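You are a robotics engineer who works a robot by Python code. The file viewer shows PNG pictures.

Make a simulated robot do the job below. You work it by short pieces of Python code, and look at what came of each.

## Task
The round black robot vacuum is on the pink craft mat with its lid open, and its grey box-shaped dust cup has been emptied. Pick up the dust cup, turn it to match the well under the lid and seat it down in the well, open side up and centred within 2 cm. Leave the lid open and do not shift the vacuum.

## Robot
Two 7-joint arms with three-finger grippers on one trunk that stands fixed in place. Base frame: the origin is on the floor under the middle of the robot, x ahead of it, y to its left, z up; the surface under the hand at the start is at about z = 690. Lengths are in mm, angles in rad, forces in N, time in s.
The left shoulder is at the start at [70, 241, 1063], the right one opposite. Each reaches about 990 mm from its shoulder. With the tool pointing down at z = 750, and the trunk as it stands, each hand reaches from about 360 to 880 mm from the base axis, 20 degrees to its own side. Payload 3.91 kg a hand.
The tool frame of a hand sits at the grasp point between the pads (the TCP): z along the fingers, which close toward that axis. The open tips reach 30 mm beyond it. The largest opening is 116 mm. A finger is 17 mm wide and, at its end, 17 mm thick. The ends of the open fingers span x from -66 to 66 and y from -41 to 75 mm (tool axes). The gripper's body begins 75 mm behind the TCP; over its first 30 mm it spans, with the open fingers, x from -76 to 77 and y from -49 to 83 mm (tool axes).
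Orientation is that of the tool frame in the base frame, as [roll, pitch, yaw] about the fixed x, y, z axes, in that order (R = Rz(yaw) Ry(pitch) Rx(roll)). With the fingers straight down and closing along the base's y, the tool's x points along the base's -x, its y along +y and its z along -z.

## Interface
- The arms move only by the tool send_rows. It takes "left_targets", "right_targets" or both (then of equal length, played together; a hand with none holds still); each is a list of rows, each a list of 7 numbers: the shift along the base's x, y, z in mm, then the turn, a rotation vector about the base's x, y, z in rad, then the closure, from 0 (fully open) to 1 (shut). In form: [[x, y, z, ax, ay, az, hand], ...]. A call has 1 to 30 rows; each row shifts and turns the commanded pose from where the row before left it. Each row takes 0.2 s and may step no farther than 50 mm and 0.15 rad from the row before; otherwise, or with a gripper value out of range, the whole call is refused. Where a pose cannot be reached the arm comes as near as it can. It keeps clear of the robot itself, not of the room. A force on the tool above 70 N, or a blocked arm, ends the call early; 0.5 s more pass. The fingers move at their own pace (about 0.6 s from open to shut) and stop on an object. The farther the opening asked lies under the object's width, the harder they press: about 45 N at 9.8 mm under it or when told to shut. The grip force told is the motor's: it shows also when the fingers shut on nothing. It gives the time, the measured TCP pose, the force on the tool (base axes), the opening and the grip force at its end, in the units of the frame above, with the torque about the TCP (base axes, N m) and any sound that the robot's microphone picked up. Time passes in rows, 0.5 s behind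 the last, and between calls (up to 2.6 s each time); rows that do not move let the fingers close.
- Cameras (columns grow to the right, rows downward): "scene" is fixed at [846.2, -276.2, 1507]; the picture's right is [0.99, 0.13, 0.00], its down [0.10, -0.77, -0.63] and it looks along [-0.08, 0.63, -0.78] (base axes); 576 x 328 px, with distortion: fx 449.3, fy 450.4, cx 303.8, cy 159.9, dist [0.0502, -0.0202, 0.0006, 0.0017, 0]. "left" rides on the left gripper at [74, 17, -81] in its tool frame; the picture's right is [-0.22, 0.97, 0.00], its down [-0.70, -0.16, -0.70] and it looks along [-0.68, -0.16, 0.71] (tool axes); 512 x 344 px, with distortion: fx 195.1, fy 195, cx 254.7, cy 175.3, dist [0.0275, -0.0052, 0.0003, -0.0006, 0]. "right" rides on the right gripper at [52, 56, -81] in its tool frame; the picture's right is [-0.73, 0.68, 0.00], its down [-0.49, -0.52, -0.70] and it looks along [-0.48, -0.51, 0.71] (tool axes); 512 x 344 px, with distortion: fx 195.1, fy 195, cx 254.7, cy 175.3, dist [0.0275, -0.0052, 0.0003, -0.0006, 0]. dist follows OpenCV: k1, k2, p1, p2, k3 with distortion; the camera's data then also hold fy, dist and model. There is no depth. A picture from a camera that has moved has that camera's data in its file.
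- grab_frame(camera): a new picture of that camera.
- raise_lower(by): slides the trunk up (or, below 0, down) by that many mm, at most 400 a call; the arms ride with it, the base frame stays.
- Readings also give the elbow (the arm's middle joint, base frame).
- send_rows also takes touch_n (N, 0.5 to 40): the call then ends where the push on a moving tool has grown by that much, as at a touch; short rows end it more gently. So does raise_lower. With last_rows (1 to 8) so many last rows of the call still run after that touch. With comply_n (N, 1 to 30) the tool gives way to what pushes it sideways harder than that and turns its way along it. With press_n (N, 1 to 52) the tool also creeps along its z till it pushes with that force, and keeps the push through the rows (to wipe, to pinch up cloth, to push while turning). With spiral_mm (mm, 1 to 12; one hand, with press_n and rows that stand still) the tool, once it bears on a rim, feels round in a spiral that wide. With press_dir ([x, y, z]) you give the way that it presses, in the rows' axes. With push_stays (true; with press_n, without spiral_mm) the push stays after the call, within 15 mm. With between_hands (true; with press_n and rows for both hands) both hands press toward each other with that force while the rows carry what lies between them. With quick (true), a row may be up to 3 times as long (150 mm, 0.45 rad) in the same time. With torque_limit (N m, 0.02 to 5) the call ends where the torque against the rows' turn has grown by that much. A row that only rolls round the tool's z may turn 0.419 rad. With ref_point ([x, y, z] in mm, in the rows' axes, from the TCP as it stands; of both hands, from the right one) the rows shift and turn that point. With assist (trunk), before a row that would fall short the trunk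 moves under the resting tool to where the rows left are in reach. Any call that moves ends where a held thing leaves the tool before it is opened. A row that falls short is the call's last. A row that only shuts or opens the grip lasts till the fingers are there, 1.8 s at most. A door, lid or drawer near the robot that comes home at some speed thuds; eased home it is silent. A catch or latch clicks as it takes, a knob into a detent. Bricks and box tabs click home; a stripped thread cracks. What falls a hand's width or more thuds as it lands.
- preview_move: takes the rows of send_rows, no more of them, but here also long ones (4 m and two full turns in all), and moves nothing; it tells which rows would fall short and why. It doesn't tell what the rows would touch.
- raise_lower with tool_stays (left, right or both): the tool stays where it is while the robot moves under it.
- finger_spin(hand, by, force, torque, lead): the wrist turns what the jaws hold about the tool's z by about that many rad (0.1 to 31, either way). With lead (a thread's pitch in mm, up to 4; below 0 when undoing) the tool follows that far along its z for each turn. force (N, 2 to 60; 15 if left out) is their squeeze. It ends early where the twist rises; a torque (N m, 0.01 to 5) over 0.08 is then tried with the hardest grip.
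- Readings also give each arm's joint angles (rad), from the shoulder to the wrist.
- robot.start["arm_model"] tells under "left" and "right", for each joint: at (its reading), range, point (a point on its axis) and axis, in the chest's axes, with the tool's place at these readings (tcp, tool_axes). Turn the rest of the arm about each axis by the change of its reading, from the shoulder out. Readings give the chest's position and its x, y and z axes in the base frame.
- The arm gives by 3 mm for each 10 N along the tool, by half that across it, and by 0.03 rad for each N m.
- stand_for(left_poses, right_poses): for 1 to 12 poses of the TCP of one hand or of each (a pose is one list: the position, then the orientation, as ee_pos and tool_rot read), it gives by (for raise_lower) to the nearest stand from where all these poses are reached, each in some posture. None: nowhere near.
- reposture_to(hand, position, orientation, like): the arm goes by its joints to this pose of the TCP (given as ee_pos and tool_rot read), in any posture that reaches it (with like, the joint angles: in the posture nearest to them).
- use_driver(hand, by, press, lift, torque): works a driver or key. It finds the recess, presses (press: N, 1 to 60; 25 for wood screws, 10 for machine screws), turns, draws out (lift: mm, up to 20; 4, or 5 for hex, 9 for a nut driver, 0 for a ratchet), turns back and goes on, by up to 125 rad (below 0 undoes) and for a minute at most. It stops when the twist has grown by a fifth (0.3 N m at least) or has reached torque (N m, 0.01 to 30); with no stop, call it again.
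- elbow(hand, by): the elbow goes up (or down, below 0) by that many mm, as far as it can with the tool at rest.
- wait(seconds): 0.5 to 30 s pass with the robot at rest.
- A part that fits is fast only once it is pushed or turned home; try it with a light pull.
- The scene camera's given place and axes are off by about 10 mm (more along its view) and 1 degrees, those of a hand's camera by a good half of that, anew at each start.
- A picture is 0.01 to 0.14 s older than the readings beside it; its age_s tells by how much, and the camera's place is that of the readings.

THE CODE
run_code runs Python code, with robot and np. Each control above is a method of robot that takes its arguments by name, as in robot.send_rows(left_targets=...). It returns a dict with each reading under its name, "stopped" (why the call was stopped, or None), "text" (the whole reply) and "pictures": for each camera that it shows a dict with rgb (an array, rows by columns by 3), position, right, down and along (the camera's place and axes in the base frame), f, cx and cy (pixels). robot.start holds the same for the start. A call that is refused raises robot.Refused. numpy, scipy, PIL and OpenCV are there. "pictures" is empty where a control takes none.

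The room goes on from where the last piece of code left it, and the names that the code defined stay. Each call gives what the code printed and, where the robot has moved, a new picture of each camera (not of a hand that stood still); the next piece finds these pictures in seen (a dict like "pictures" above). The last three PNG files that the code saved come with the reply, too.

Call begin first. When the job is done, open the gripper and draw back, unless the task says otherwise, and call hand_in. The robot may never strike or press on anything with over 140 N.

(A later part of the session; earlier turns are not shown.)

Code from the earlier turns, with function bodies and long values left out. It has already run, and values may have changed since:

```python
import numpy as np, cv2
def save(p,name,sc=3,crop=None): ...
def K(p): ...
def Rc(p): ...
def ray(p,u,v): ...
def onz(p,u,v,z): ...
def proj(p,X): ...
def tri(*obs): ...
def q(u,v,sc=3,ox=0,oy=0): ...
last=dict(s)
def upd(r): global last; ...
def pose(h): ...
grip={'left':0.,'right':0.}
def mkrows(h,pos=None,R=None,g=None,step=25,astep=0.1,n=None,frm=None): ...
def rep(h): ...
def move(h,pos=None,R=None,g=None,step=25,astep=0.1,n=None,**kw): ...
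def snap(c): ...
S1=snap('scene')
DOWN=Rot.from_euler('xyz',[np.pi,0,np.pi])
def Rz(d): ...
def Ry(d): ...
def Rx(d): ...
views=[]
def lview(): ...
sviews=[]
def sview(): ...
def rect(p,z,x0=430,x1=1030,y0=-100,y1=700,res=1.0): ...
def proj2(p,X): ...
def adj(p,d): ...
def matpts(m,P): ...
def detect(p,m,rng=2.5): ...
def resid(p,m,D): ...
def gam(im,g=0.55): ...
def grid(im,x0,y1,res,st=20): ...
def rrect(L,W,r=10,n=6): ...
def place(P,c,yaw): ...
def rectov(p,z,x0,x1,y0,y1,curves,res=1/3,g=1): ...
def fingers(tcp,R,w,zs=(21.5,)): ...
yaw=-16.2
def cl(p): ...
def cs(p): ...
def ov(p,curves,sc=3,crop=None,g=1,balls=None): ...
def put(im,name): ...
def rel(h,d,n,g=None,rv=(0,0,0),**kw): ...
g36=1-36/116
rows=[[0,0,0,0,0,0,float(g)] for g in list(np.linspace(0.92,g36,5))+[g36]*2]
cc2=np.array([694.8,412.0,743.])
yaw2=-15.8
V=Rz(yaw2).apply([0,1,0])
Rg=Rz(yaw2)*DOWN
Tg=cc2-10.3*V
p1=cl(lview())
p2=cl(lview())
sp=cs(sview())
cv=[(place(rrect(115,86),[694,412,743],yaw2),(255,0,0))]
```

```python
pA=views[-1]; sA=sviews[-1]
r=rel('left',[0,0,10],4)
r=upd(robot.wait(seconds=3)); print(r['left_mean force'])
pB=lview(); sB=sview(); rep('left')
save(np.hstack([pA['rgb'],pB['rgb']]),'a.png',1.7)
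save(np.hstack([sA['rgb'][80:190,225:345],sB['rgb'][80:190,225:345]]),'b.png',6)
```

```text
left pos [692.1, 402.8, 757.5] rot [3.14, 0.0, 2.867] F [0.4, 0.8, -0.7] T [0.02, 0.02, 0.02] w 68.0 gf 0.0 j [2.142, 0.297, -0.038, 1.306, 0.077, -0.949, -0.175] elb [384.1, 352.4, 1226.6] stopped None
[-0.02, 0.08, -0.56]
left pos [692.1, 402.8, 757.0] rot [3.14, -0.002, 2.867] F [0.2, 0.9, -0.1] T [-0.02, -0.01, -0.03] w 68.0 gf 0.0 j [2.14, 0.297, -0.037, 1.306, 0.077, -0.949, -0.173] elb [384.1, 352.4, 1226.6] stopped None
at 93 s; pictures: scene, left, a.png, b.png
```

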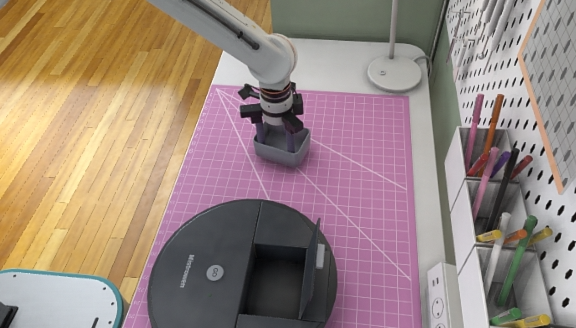

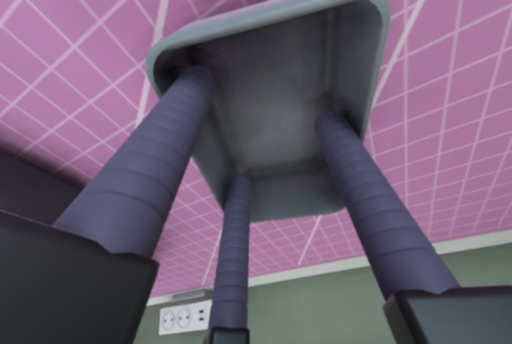

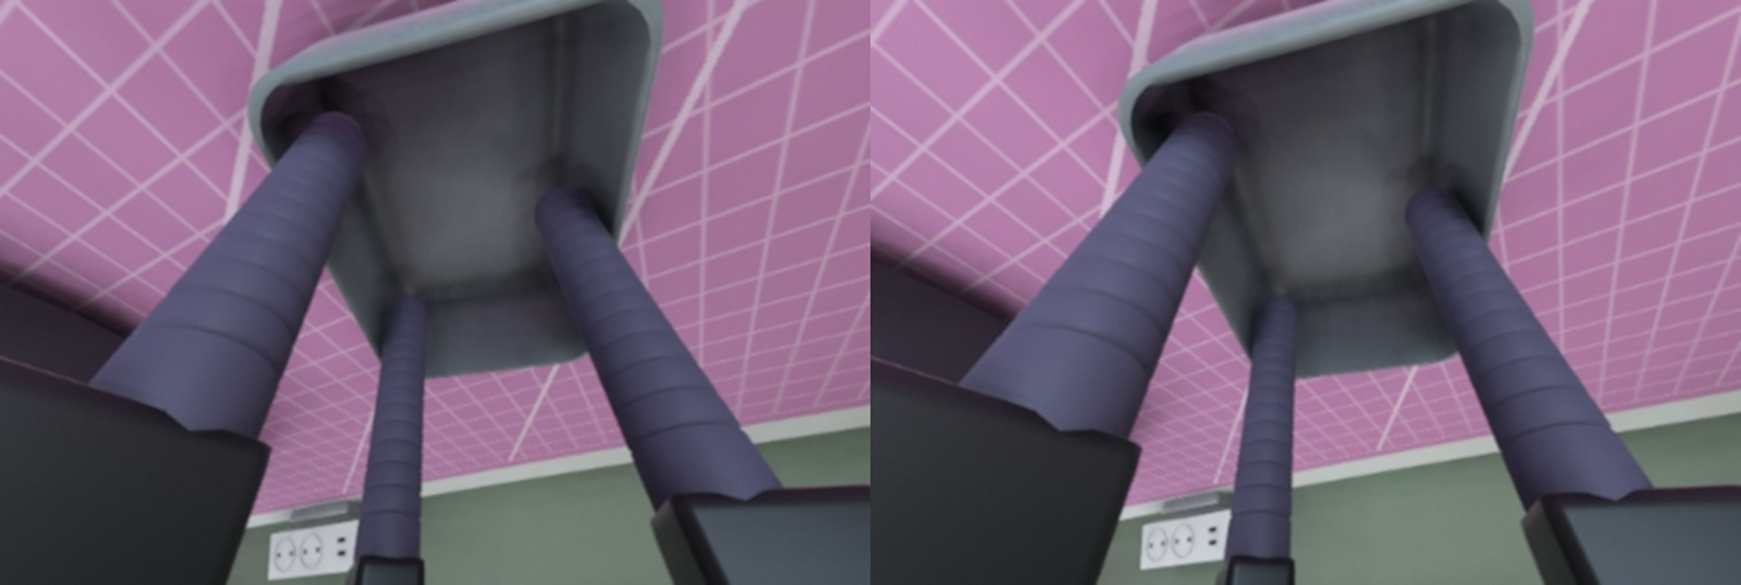

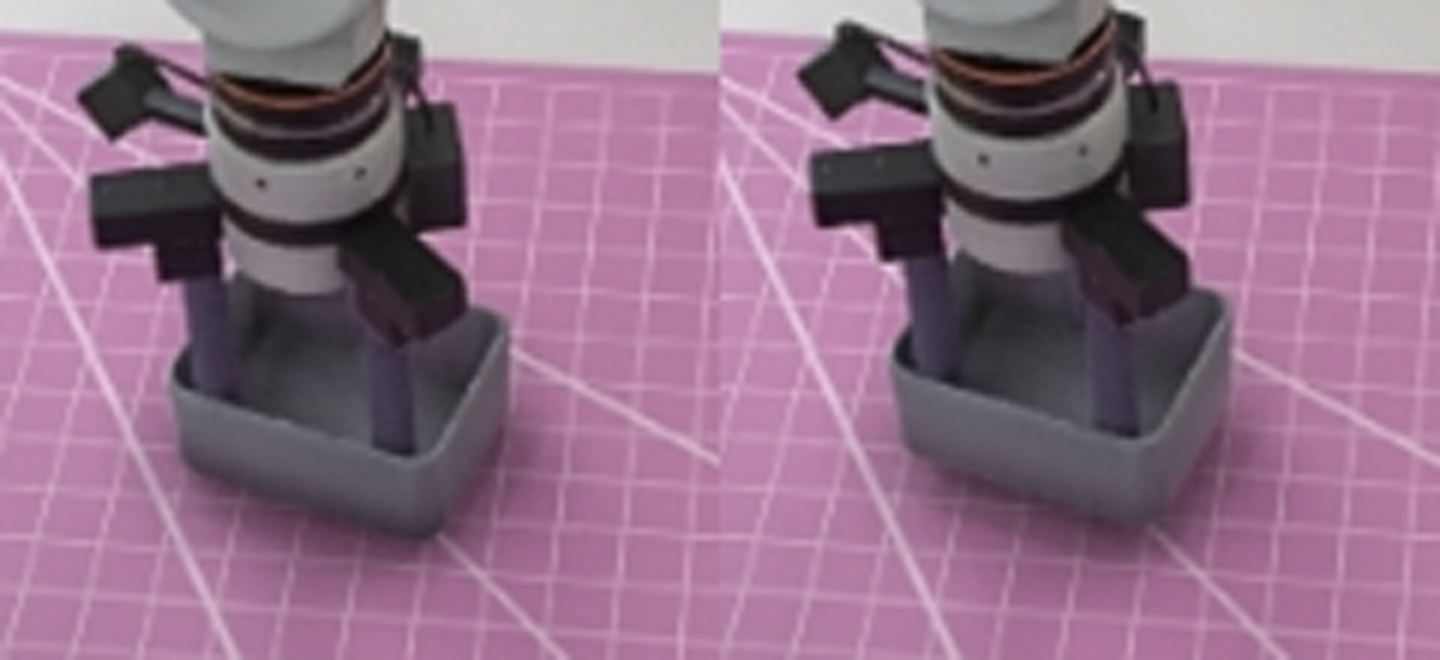

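```python
Rw=Rz(90.2)*DOWN
r=rel('left',[0,0,20],4)
print(robot.preview_move(left_targets=mkrows('left',[700,390,780],Rw,n=16))['text'])
r=move('left',[700,390,780],Rw,astep=0.08)
pB=lview()
r=move('left',[705,370,870],Rw,step=12)
a=np.array([705,49,870.]);b=np.array([744,49,870.]);c=np.array([744,49,775.])
rows=mkrows('left',a,Rw,n=12)+mkrows('left',b,Rw,n=3,frm=(a,Rw))+mkrows('left',c,Rw,n=5,frm=(b,Rw))
print(robot.preview_move(left_targets=rows)['text'])
pB=lview(); sB=sview(); rep('left')
save(np.hstack([pA['rgb'],pB['rgb']]),'a.png',1.7)
def cupcurves():
    T,R=pose('left'); P=rrect(115,86)+[0,10.8]
    return [(T+R.apply(np.c_[P,np.full(len(P),2.6)]),(255,0,0)),(T+R.apply(np.c_[rrect(111,82)+[0,10.8],np.full(len(rrect(111,82)),53)]),(0,255,0))]
put(ov(cs(sB),cupcurves(),5,(180,20,380,200)),'b.png')
```

```text
left pos [690.6, 402.3, 777.5] rot [3.14, 0.0, 2.867] F [-0.3, -0.3, -1.1] T [0.02, -0.01, 0.01] w 68.0 gf 0.0 j [2.182, 0.295, -0.044, 1.319, 0.084, -0.979, -0.162] elb [377.9, 350.2, 1240.6] stopped None
every row is in reach
left pos [699.7, 390.2, 778.0] rot [-3.139, -0.002, -1.57] F [-0.8, 0.6, -0.6] T [-0.04, 0.01, 0.0] w 68.0 gf 0.0 j [2.121, 0.033, -0.34, 1.293, 0.635, -1.028, 1.401] elb [397.7, 266.3, 1229.6] stopped None
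left pos [705.7, 370.2, 870.2] rot [-3.142, 0.001, -1.571] F [-0.1, 0.3, -1.4] T [-0.01, 0.01, -0.05] w 68.0 gf 0.1 j [2.262, -0.009, -0.342, 1.297, 0.644, -1.192, 1.51] elb [375.3, 249.5, 1275.5] stopped None
every row is in reach
left pos [705.7, 370.5, 870.3] rot [-3.141, 0.002, -1.563] F [-0.4, 0.7, 0.2] T [0.0, -0.01, -0.05] w 68.0 gf 0.0 j [2.262, -0.01, -0.344, 1.297, 0.646, -1.194, 1.518] elb [376.5, 247.5, 1273.0] stopped None
at 103 s; pictures: scene, left, a.png, b.png
```

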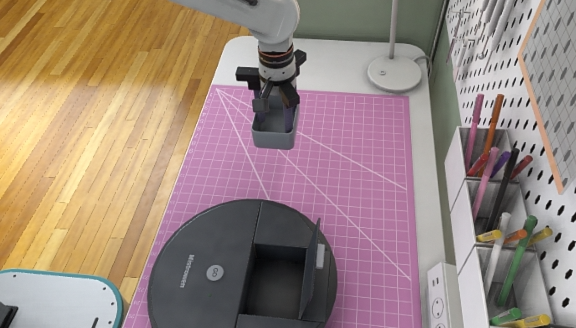

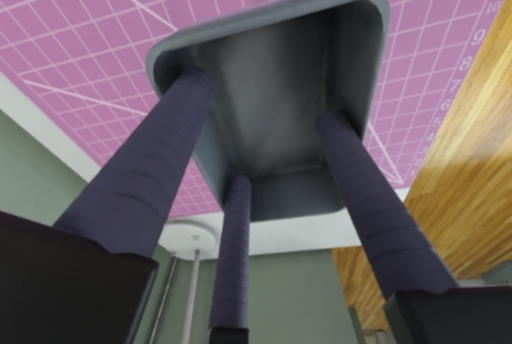

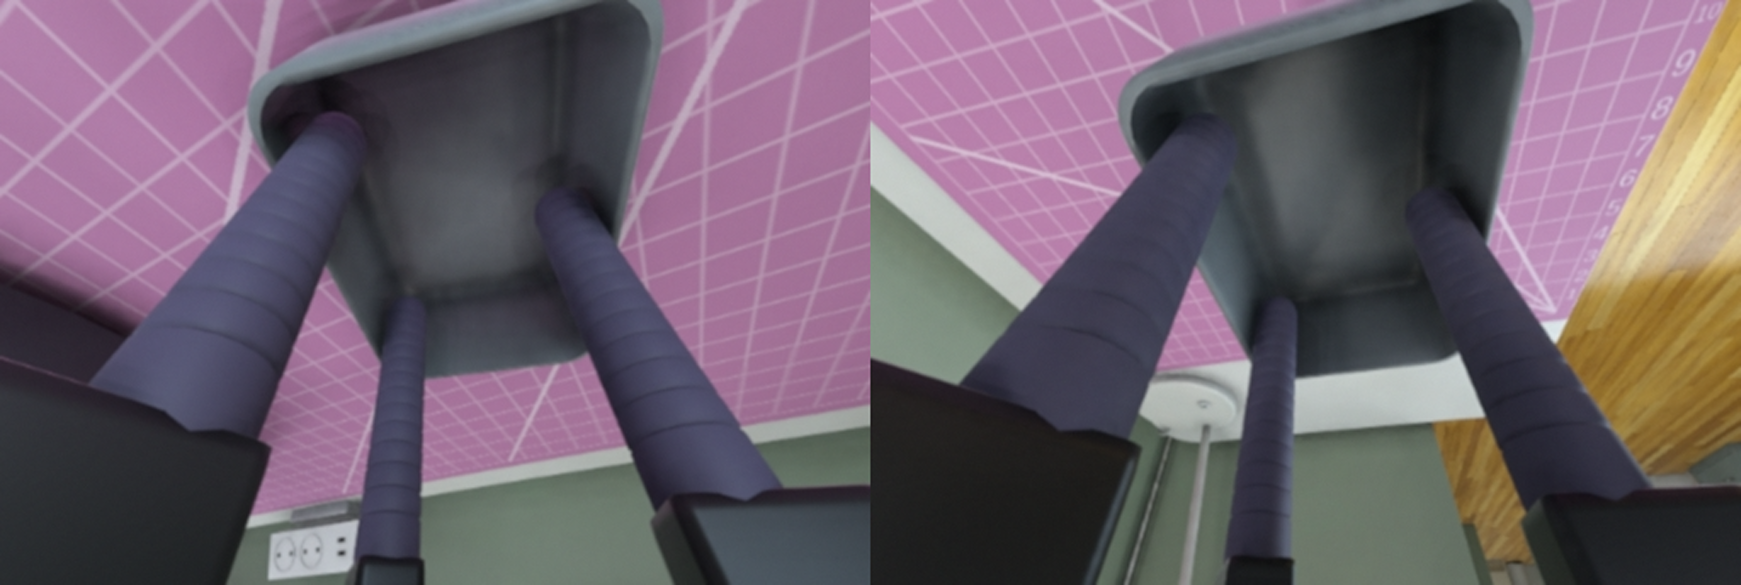

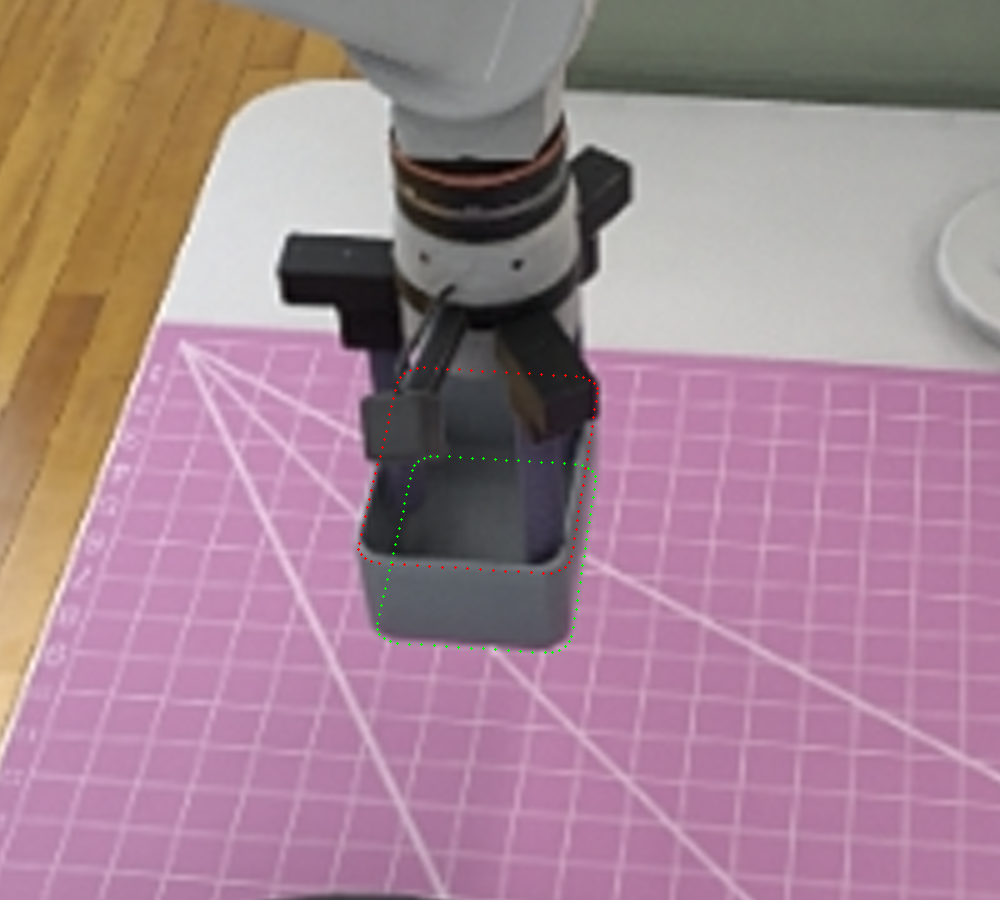

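```python
r=move('left',[708,49,870],Rw,step=15)
r=move('left',[743,49,855],Rw,step=5,touch_n=4)
pB=lview(); sB=sview(); rep('left')
well=place(rrect(100,130,0.1,2),[734,49.3,782],0.2)
put(ov(cs(sB),cupcurves()+[(well,(255,255,0))],5,(180,120,380,328),g=0.7),'b.png')
put(ov(cl(pB),cupcurves()+[(well,(255,255,0))],3,g=0.7),'a.png')
```

```text
left pos [706.2, 49.5, 870.0] rot [-3.141, -0.005, -1.571] F [1.1, 0.0, -0.9] T [-0.02, 0.0, 0.0] w 68.0 gf 0.1 j [2.267, -0.22, 0.194, 1.213, 0.326, -1.21, 2.199] elb [363.8, 154.7, 1267.5] stopped None
left pos [744.3, 47.9, 853.4] rot [3.138, -0.003, -1.562] F [0.1, 0.3, -0.9] T [0.0, -0.04, -0.01] w 68.0 gf 0.1 j [2.131, -0.225, 0.166, 1.007, 0.344, -1.306, 2.232] elb [395.6, 153.5, 1226.8] stopped None
left pos [744.3, 47.9, 853.5] rot [3.138, -0.003, -1.562] F [0.7, 0.1, -0.6] T [0.01, 0.02, -0.01] w 68.0 gf 0.0 j [2.131, -0.225, 0.166, 1.007, 0.342, -1.304, 2.232] elb [395.6, 153.5, 1226.8] stopped None
at 111 s; pictures: scene, left, b.png, a.png
```

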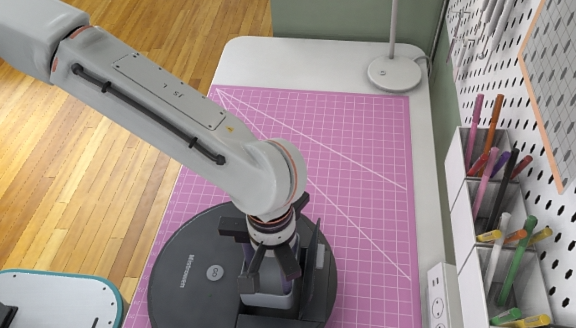

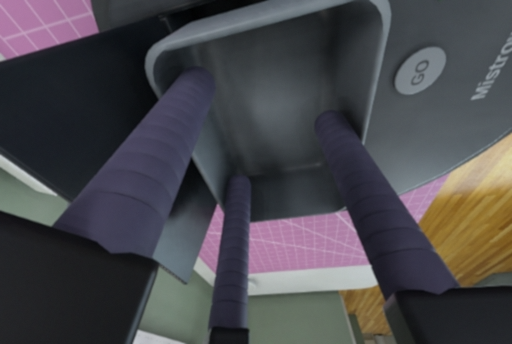

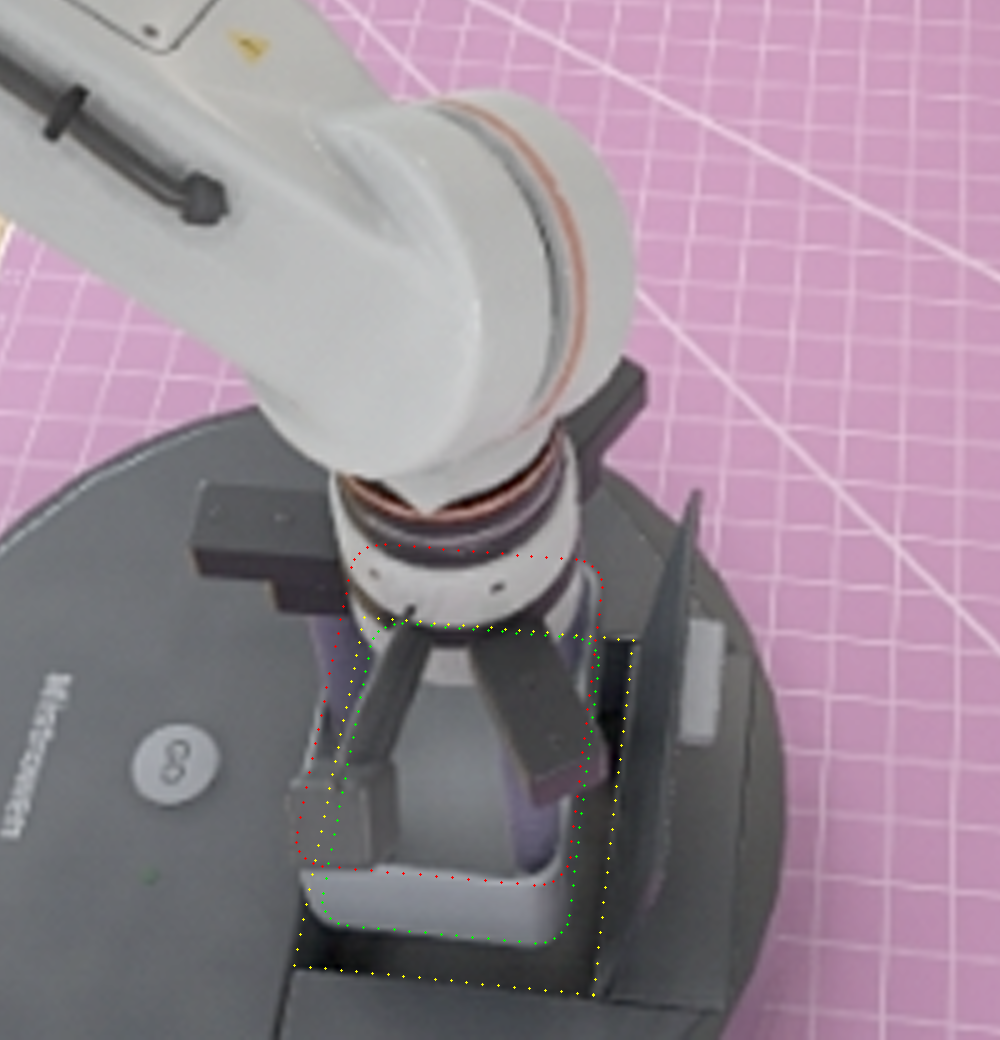

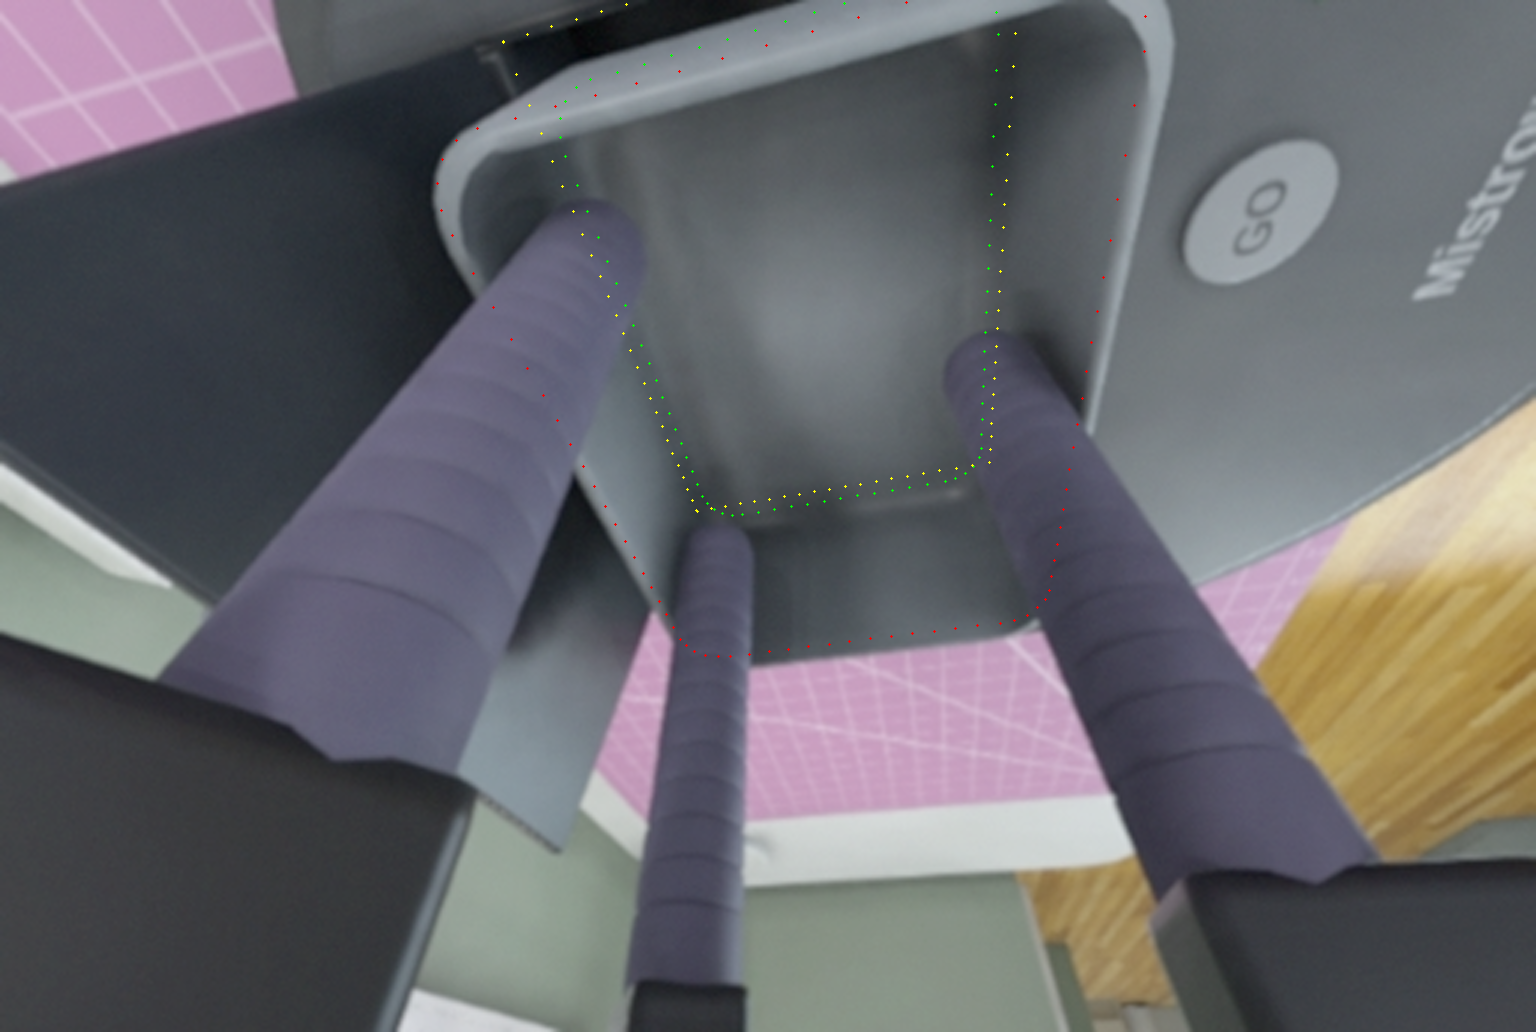

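```python
r=move('left',[744.8,49,805],Rw,step=3,touch_n=3)
pB=lview(); sB=sview(); rep('left'); print(last['left_mean force'])
put(ov(cs(sB),[(well,(255,255,0))],6,(200,170,370,328),g=0.7),'b.png')
put(ov(cl(pB),[(well,(255,255,0))],3,g=0.7),'a.png')
```

```text
left pos [744.8, 50.8, 806.4] rot [-3.141, 0.001, -1.568] F [0.2, 0.0, -0.3] T [0.02, -0.04, -0.04] w 68.0 gf 0.0 j [2.063, -0.236, 0.143, 1.012, 0.316, -1.213, 2.192] elb [404.0, 150.3, 1205.6] stopped None
left pos [744.8, 50.7, 806.0] rot [-3.141, 0.001, -1.568] F [-0.1, 0.6, -1.0] T [-0.02, 0.0, -0.02] w 68.0 gf 0.0 j [2.063, -0.236, 0.143, 1.012, 0.316, -1.213, 2.192] elb [404.0, 150.3, 1205.6] stopped None
[-0.12, -0.12, -0.45]
at 115 s; pictures: scene, left, b.png, a.png
```

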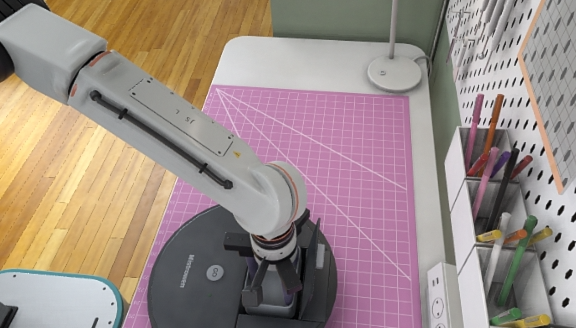

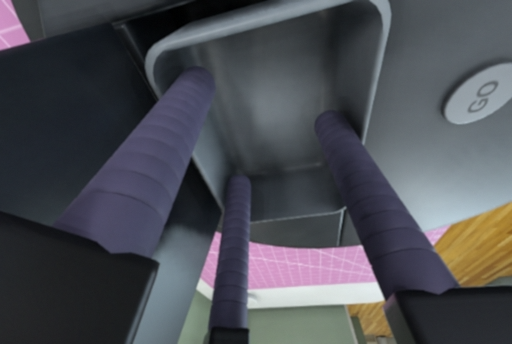

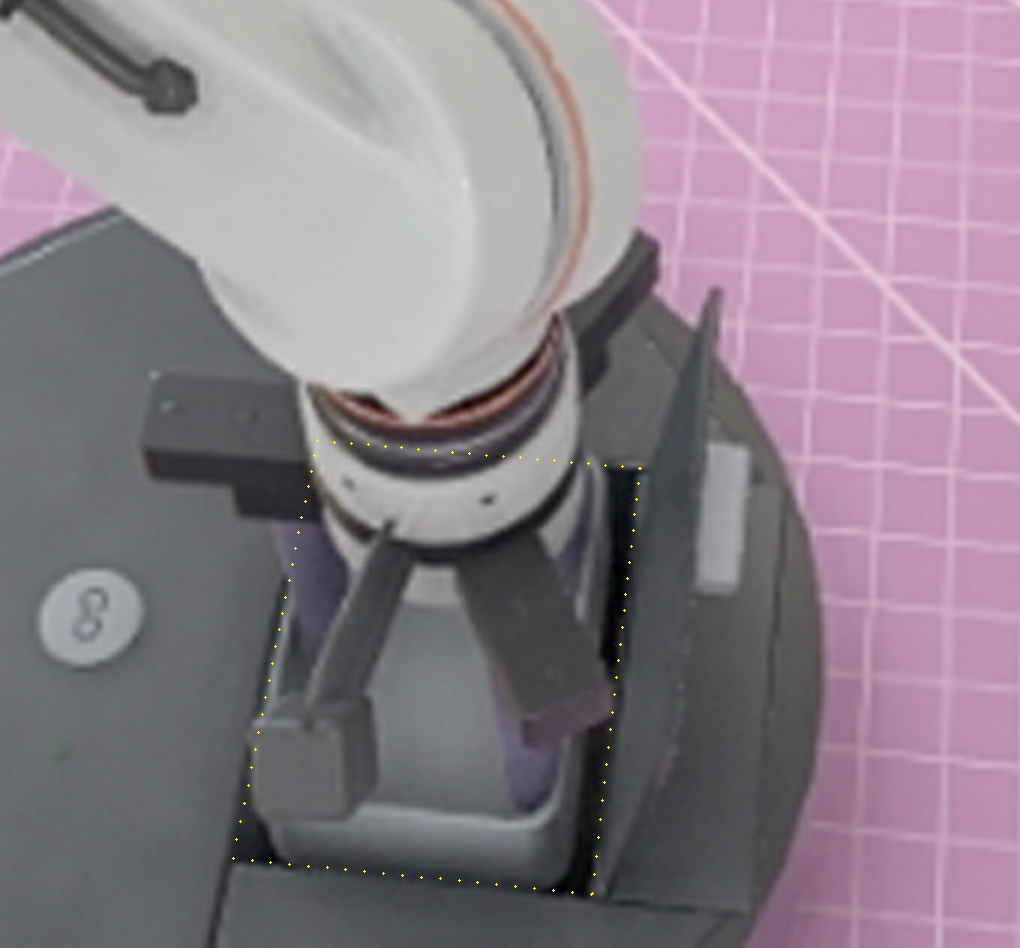

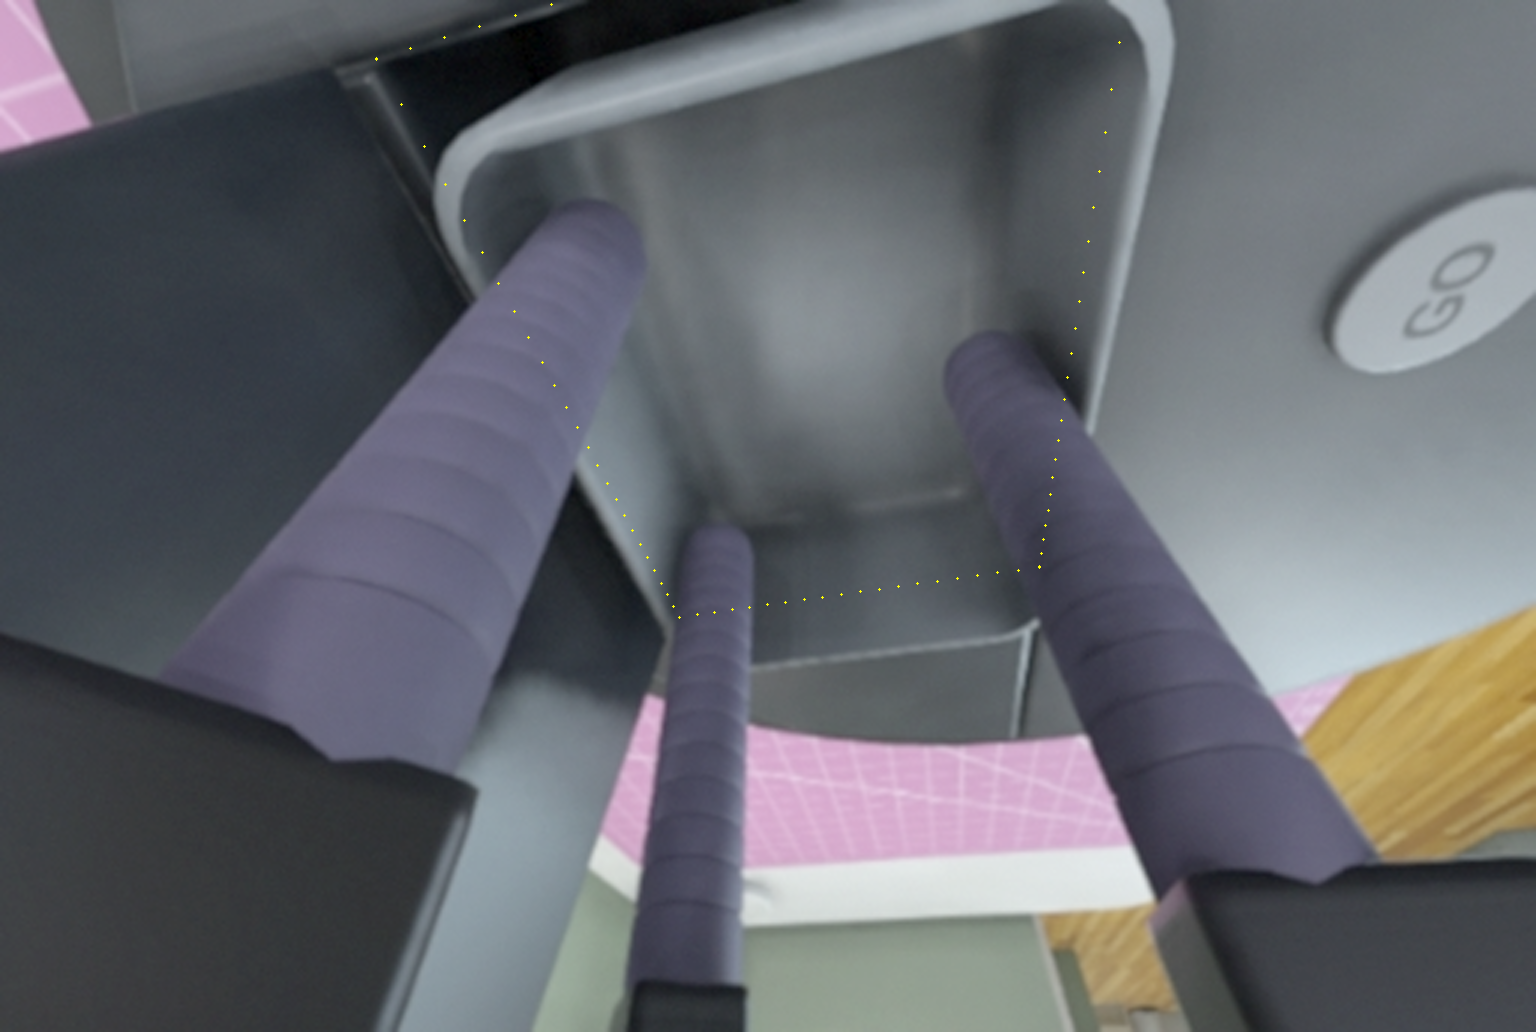

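```python
r=rel('left',[0,-1,-18],8,touch_n=3)
if not r['stopped']:
    r=rel('left',[0,0,-18],24,touch_n=3)
r=upd(robot.wait(seconds=1)); print(r['left_mean force'],r['left_ee_pos'],r['left_ft_torque'])
pB=lview(); sB=sview()
put(ov(cs(sB),[(well,(255,255,0))],6,(200,170,370,328),g=0.7),'b.png')
put(ov(cl(pB),[(well,(255,255,0))],3,g=0.7),'a.png')
```

```text
left pos [743.5, 50.0, 787.1] rot [-3.141, 0.001, -1.568] F [0.0, 0.7, -1.2] T [-0.02, 0.02, -0.02] w 68.0 gf 0.0 j [2.032, -0.241, 0.134, 1.004, 0.309, -1.185, 2.183] elb [407.3, 147.5, 1192.2] stopped None
t: 122.0
left_ee_pos: [744.4, 49.0, 775.5]
left_tool_rot: [3.141, 0.002, -1.568]
left_force: [-0.1, 0.1, 0.7]
left_ft_torque: [0.02, 0.03, 0.01]
left_gripper_width: 68.0
left_finger_force: 0.0
left_joint angles: [2.009, -0.244, 0.127, 0.991, 0.305, -1.175, 2.18]
left_elbow: [408.9, 148.2, 1185.8]
right_ee_pos: [480.0, -302.4, 1060.4]
right_tool_rot: [-3.14, -0.001, 3.14]
right_force: [0.3, -0.3, 0.6]
right_ft_torque: [-0.02, 0.01, 0.01]
right_gripper_width: 116.1
right_finger_force: 0.1
right_joint angles: [2.974, 0.824, 0.443, 1.997, -0.293, -1.73, 1.141]
right_elbow: [141.3, -504.3, 1314.3]
left joints allow a turn about the tool's z of: [5.76, -0.873]
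trunk travel left (down, up): [-601.0, 239.0]
chest position: [3.9, -2.5, 1062.8]
chest axes: [[1.0, 0.0, -0.0041], [0.0, 1.0, 0.0015], [0.0041, -0.0015, 1.0]]
stopped in row 20 (left hand): the force on the tool changed by as much as was asked; the commanded pose now lies on the row's line, as far along as the tool got
left pos [744.4, 49.0, 775.5] rot [3.141, 0.002, -1.568] F [-0.1, 0.1, 0.7] T [0.02, 0.03, 0.01] w 68.0 gf 0.0 j [2.009, -0.244, 0.127, 0.991, 0.305, -1.175, 2.18] elb [408.9, 148.2, 1185.8] stopped stopped in row 20 (left hand): the force on the tool changed by as much as was asked; the commanded pose now lies on the row's line, as far along as the tool got
[0.31, -0.53, 0.66] [744.4, 49.0, 775.6] [0.04, 0.08, 0.04]
at 124 s; pictures: scene, left, b.png, a.png
```

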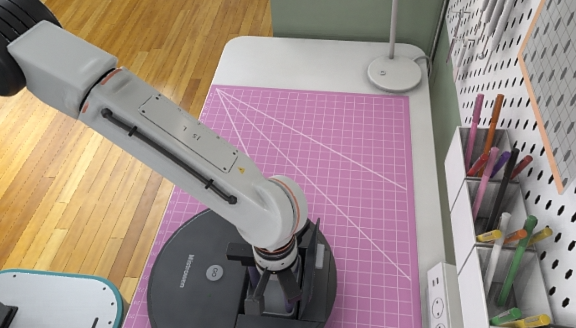

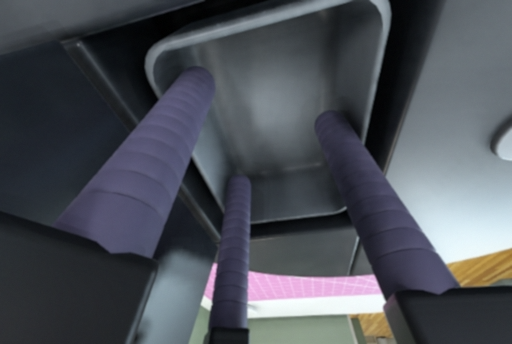

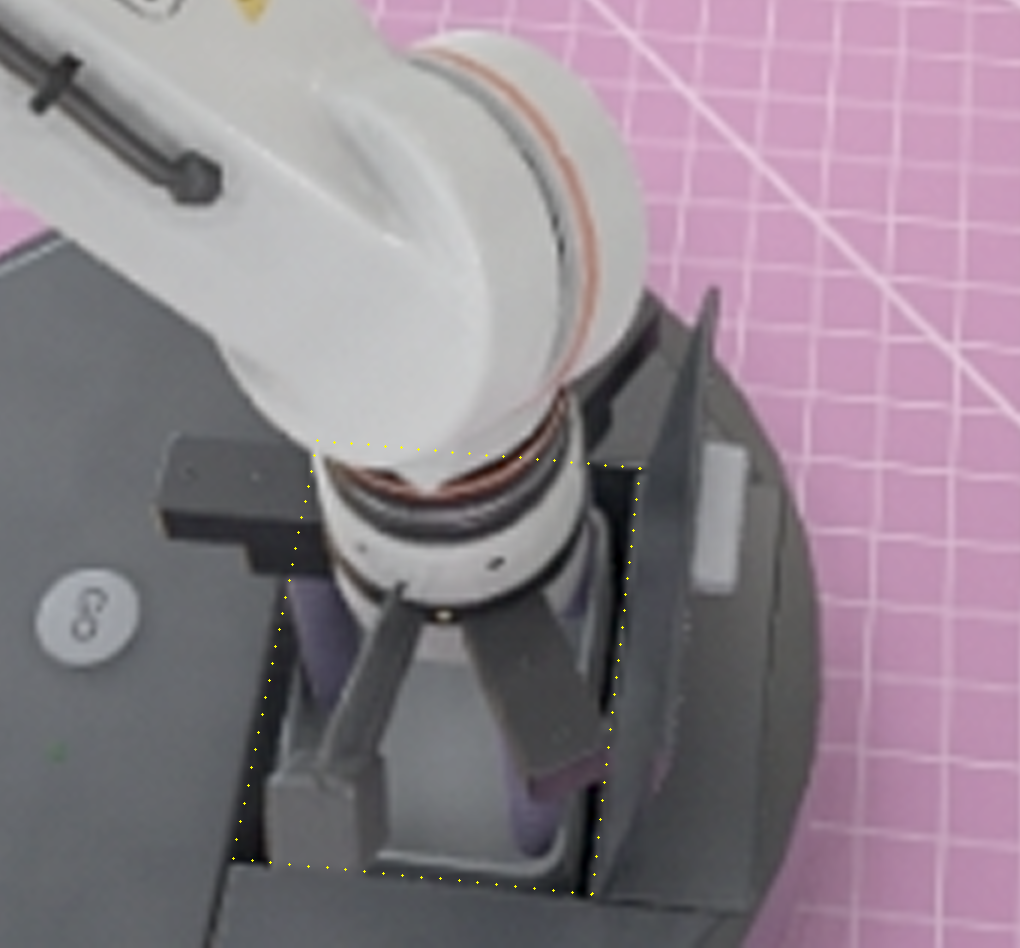

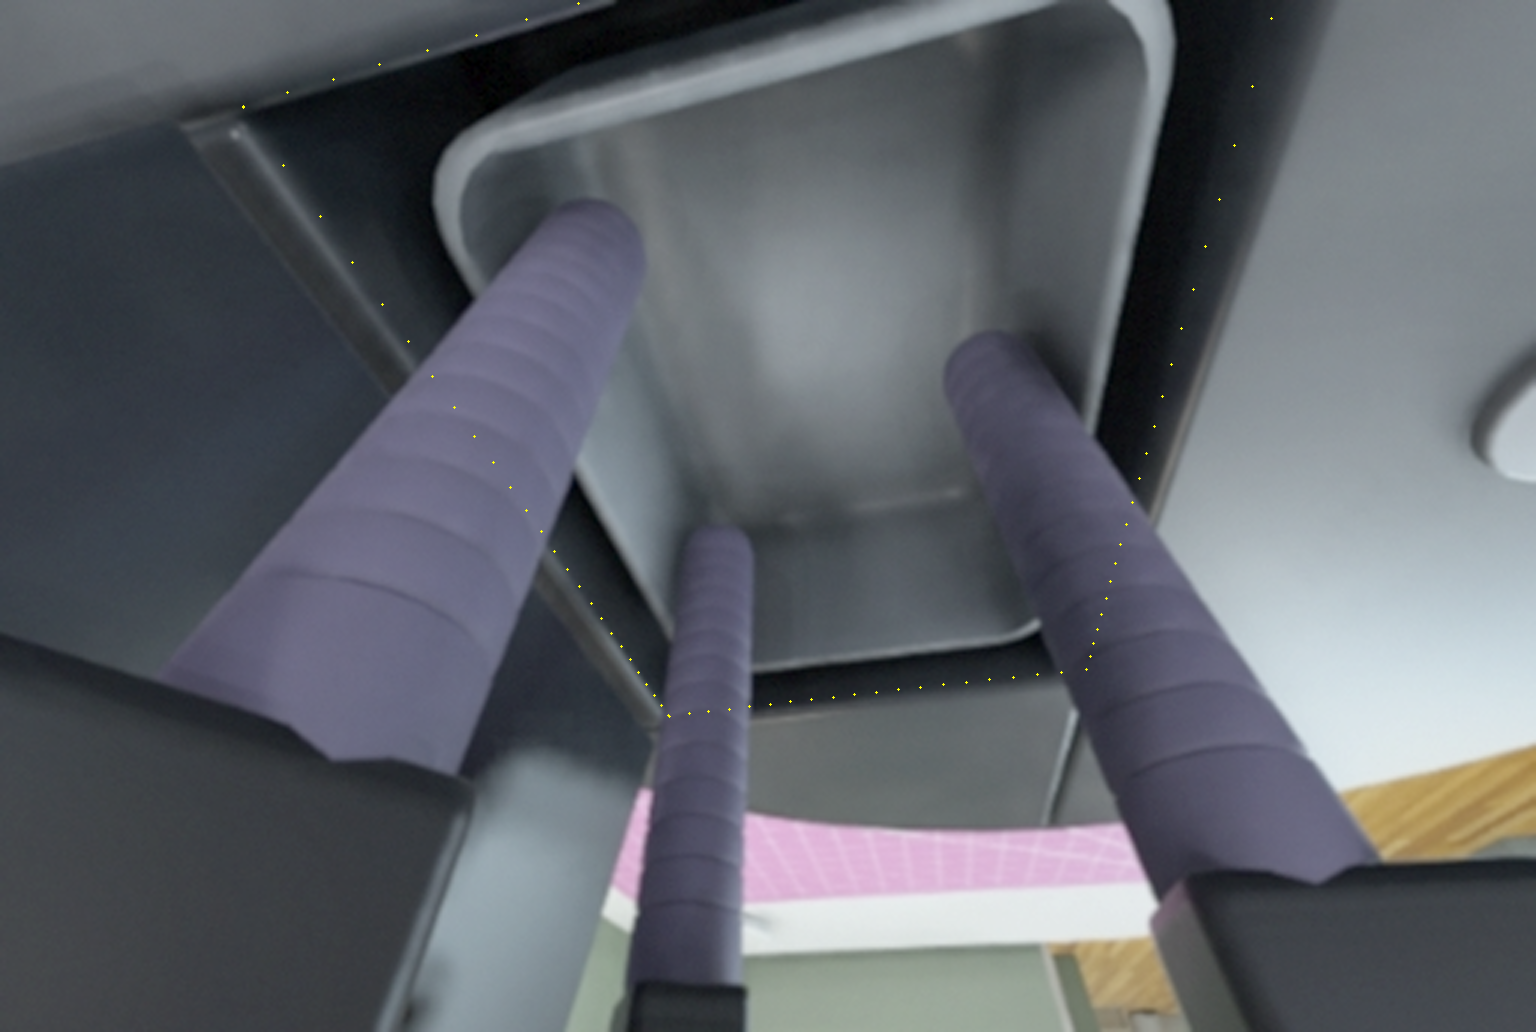

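```python
pA=views[-1]; sA=sviews[-1]
rows=[[0,0,0,0,0,0,1-w/116] for w in (64,56,48,40,40,40)]
r=upd(robot.send_rows(left_targets=rows)); grip['left']=1-40/116; rep('left'); print(r['text'][-200:])
pB=lview(); print(last['left_mean force'])
r=rel('left',[-2,0,40],10,touch_n=4)
pC=lview(); sB=sview()
save(np.hstack([gam(x['rgb'],0.7) for x in (pA,pB,pC)]),'a.png',1.2)
put(ov(cs(sB),[(well,(255,255,0))],6,(200,170,370,328),g=0.7),'b.png')
```

```text
left pos [744.2, 49.0, 775.2] rot [-3.141, 0.007, -1.568] F [0.3, 0.1, 0.7] T [0.0, 0.02, 0.0] w 39.6 gf 0.2 j [2.011, -0.25, 0.124, 0.997, 0.302, -1.169, 2.182] elb [404.3, 147.1, 1186.8] stopped None
rn about the tool's z of: [5.76, -0.873]
trunk travel left (down, up): [-601.0, 239.0]
chest position: [4.0, -2.5, 1062.9]
chest axes: [[1.0, 0.0, -0.0041], [0.0, 1.0, 0.0015], [0.0041, -0.0015, 1.0]]
[-0.02, -0.33, 0.25]
left pos [742.5, 47.9, 815.1] rot [-3.141, 0.007, -1.568] F [-0.6, 0.3, -1.5] T [-0.01, 0.03, 0.01] w 39.6 gf 0.2 j [2.084, -0.243, 0.138, 1.023, 0.326, -1.223, 2.196] elb [399.6, 147.9, 1212.4] stopped None
at 129 s; pictures: scene, left, a.png, b.png
```

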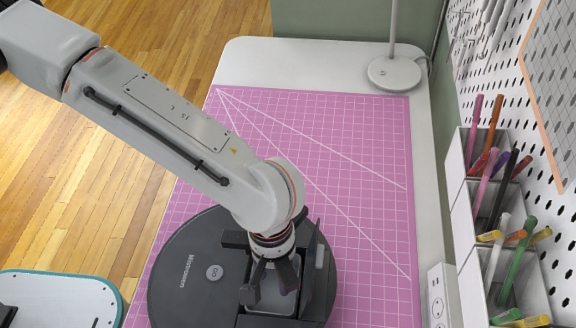

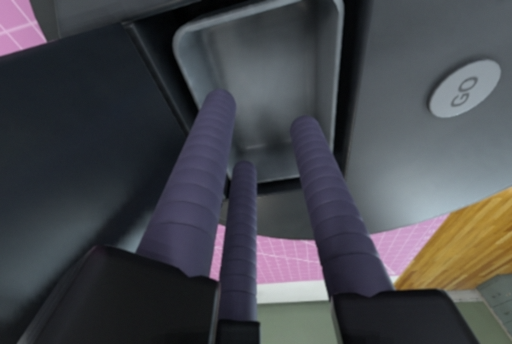

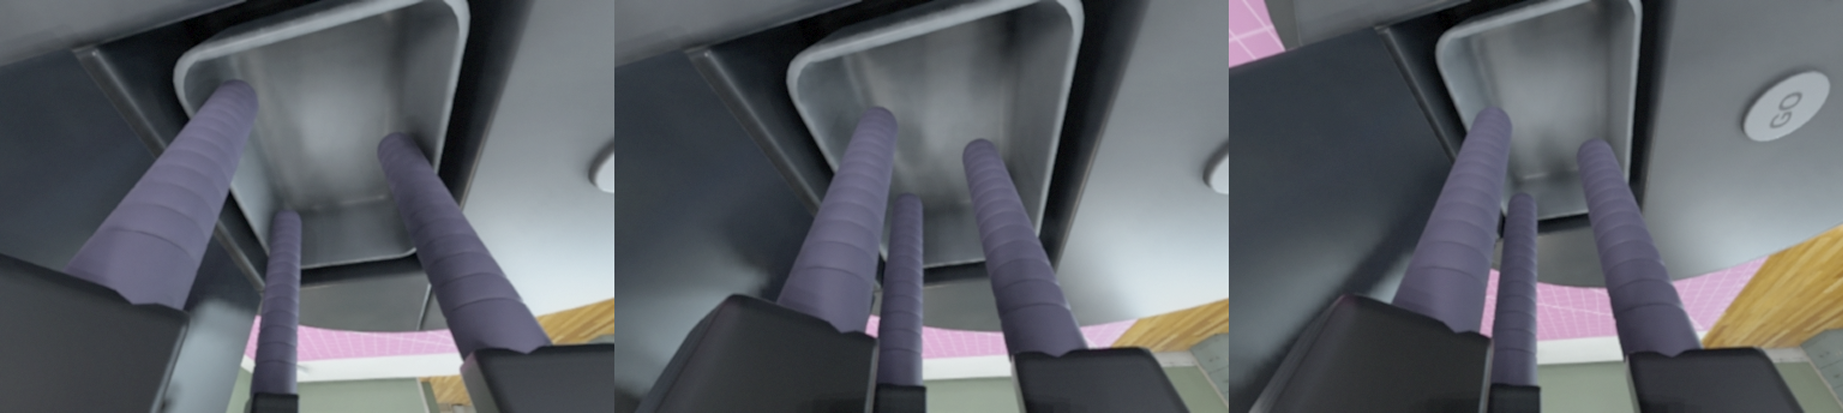

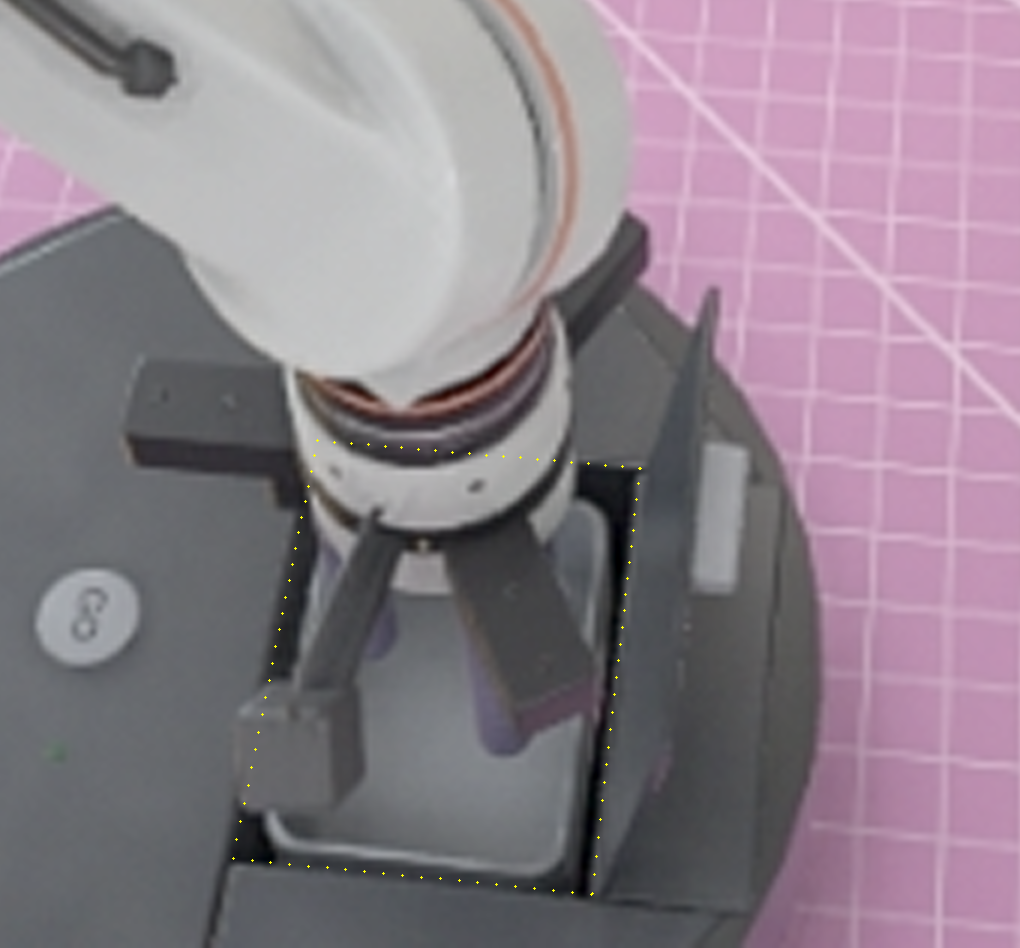

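```python
r=rel('left',[-15,0,60],5)
r=move('left',[670,60,950],Rw,g=0.0,step=20)
r=move('left',[650,60,950],DOWN)
pF=cl(lview())
r=move('left',[600,385,1020],DOWN)
r=upd(robot.wait(seconds=2))
sF=cs(sview())
cv=[(place(rrect(86,115),[733.3,49.3,773],0.2),(255,0,0)),(place(rrect(100,130,0.1,2),[733.3,49.3,782],0.2),(255,255,0))]
put(np.hstack([rectov(p,773,660,820,-40,140,cv,res=1/4,g=0.7) for p in (sF,pF)]),'a.png')
save(np.vstack([S1['rgb'],sF['rgb']]),'b.png',2)
def g_(p,b): return cv2.cvtColor(p['rgb'],cv2.COLOR_RGB2GRAY)[b[1]:b[3],b[0]:b[2]].astype(np.float32)
for nm,b in (('GO+logo',(170,245,235,300)),('lid',(308,212,335,275))):
    w=np.eye(2,3,dtype=np.float32); cc_,w=cv2.findTransformECC(g_(S1,b),g_(sF,b),w,cv2.MOTION_TRANSLATION); print(nm,w[:,2],cc_)
```

```text
left pos [726.9, 50.9, 874.8] rot [-3.139, 0.004, -1.568] F [0.0, -1.0, 0.1] T [-0.04, 0.03, -0.01] w 39.6 gf 0.1 j [2.218, -0.234, 0.162, 1.107, 0.36, -1.279, 2.213] elb [377.7, 152.0, 1256.4] stopped None
left pos [669.8, 58.3, 950.6] rot [-3.137, 0.002, -1.568] F [0.5, 0.8, 0.2] T [0.02, -0.03, -0.07] w 115.6 gf 0.0 j [2.478, -0.208, 0.206, 1.36, 0.389, -1.279, 2.206] elb [318.0, 155.4, 1327.2] stopped None
left pos [650.2, 60.6, 948.7] rot [3.134, -0.006, 3.139] F [0.4, 0.8, 0.4] T [0.0, -0.04, -0.01] w 115.6 gf 0.0 j [2.414, 0.066, 0.538, 1.435, -0.075, -1.321, 0.96] elb [337.4, 251.1, 1323.3] stopped None
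left pos [601.9, 383.6, 1020.7] rot [-3.138, -0.001, 3.138] F [-0.4, -0.8, 0.1] T [-0.03, -0.01, -0.01] w 115.6 gf 0.0 j [2.737, 0.613, 0.236, 1.6, -0.234, -1.524, 0.658] elb [220.8, 448.4, 1334.8] stopped None
GO+logo [-0.2736544  0.0645638] 0.9303146204212528
lid [-0.41309017 -0.10980835] 0.9793168957075759
at 142 s; pictures: scene, left, a.png, b.png
```

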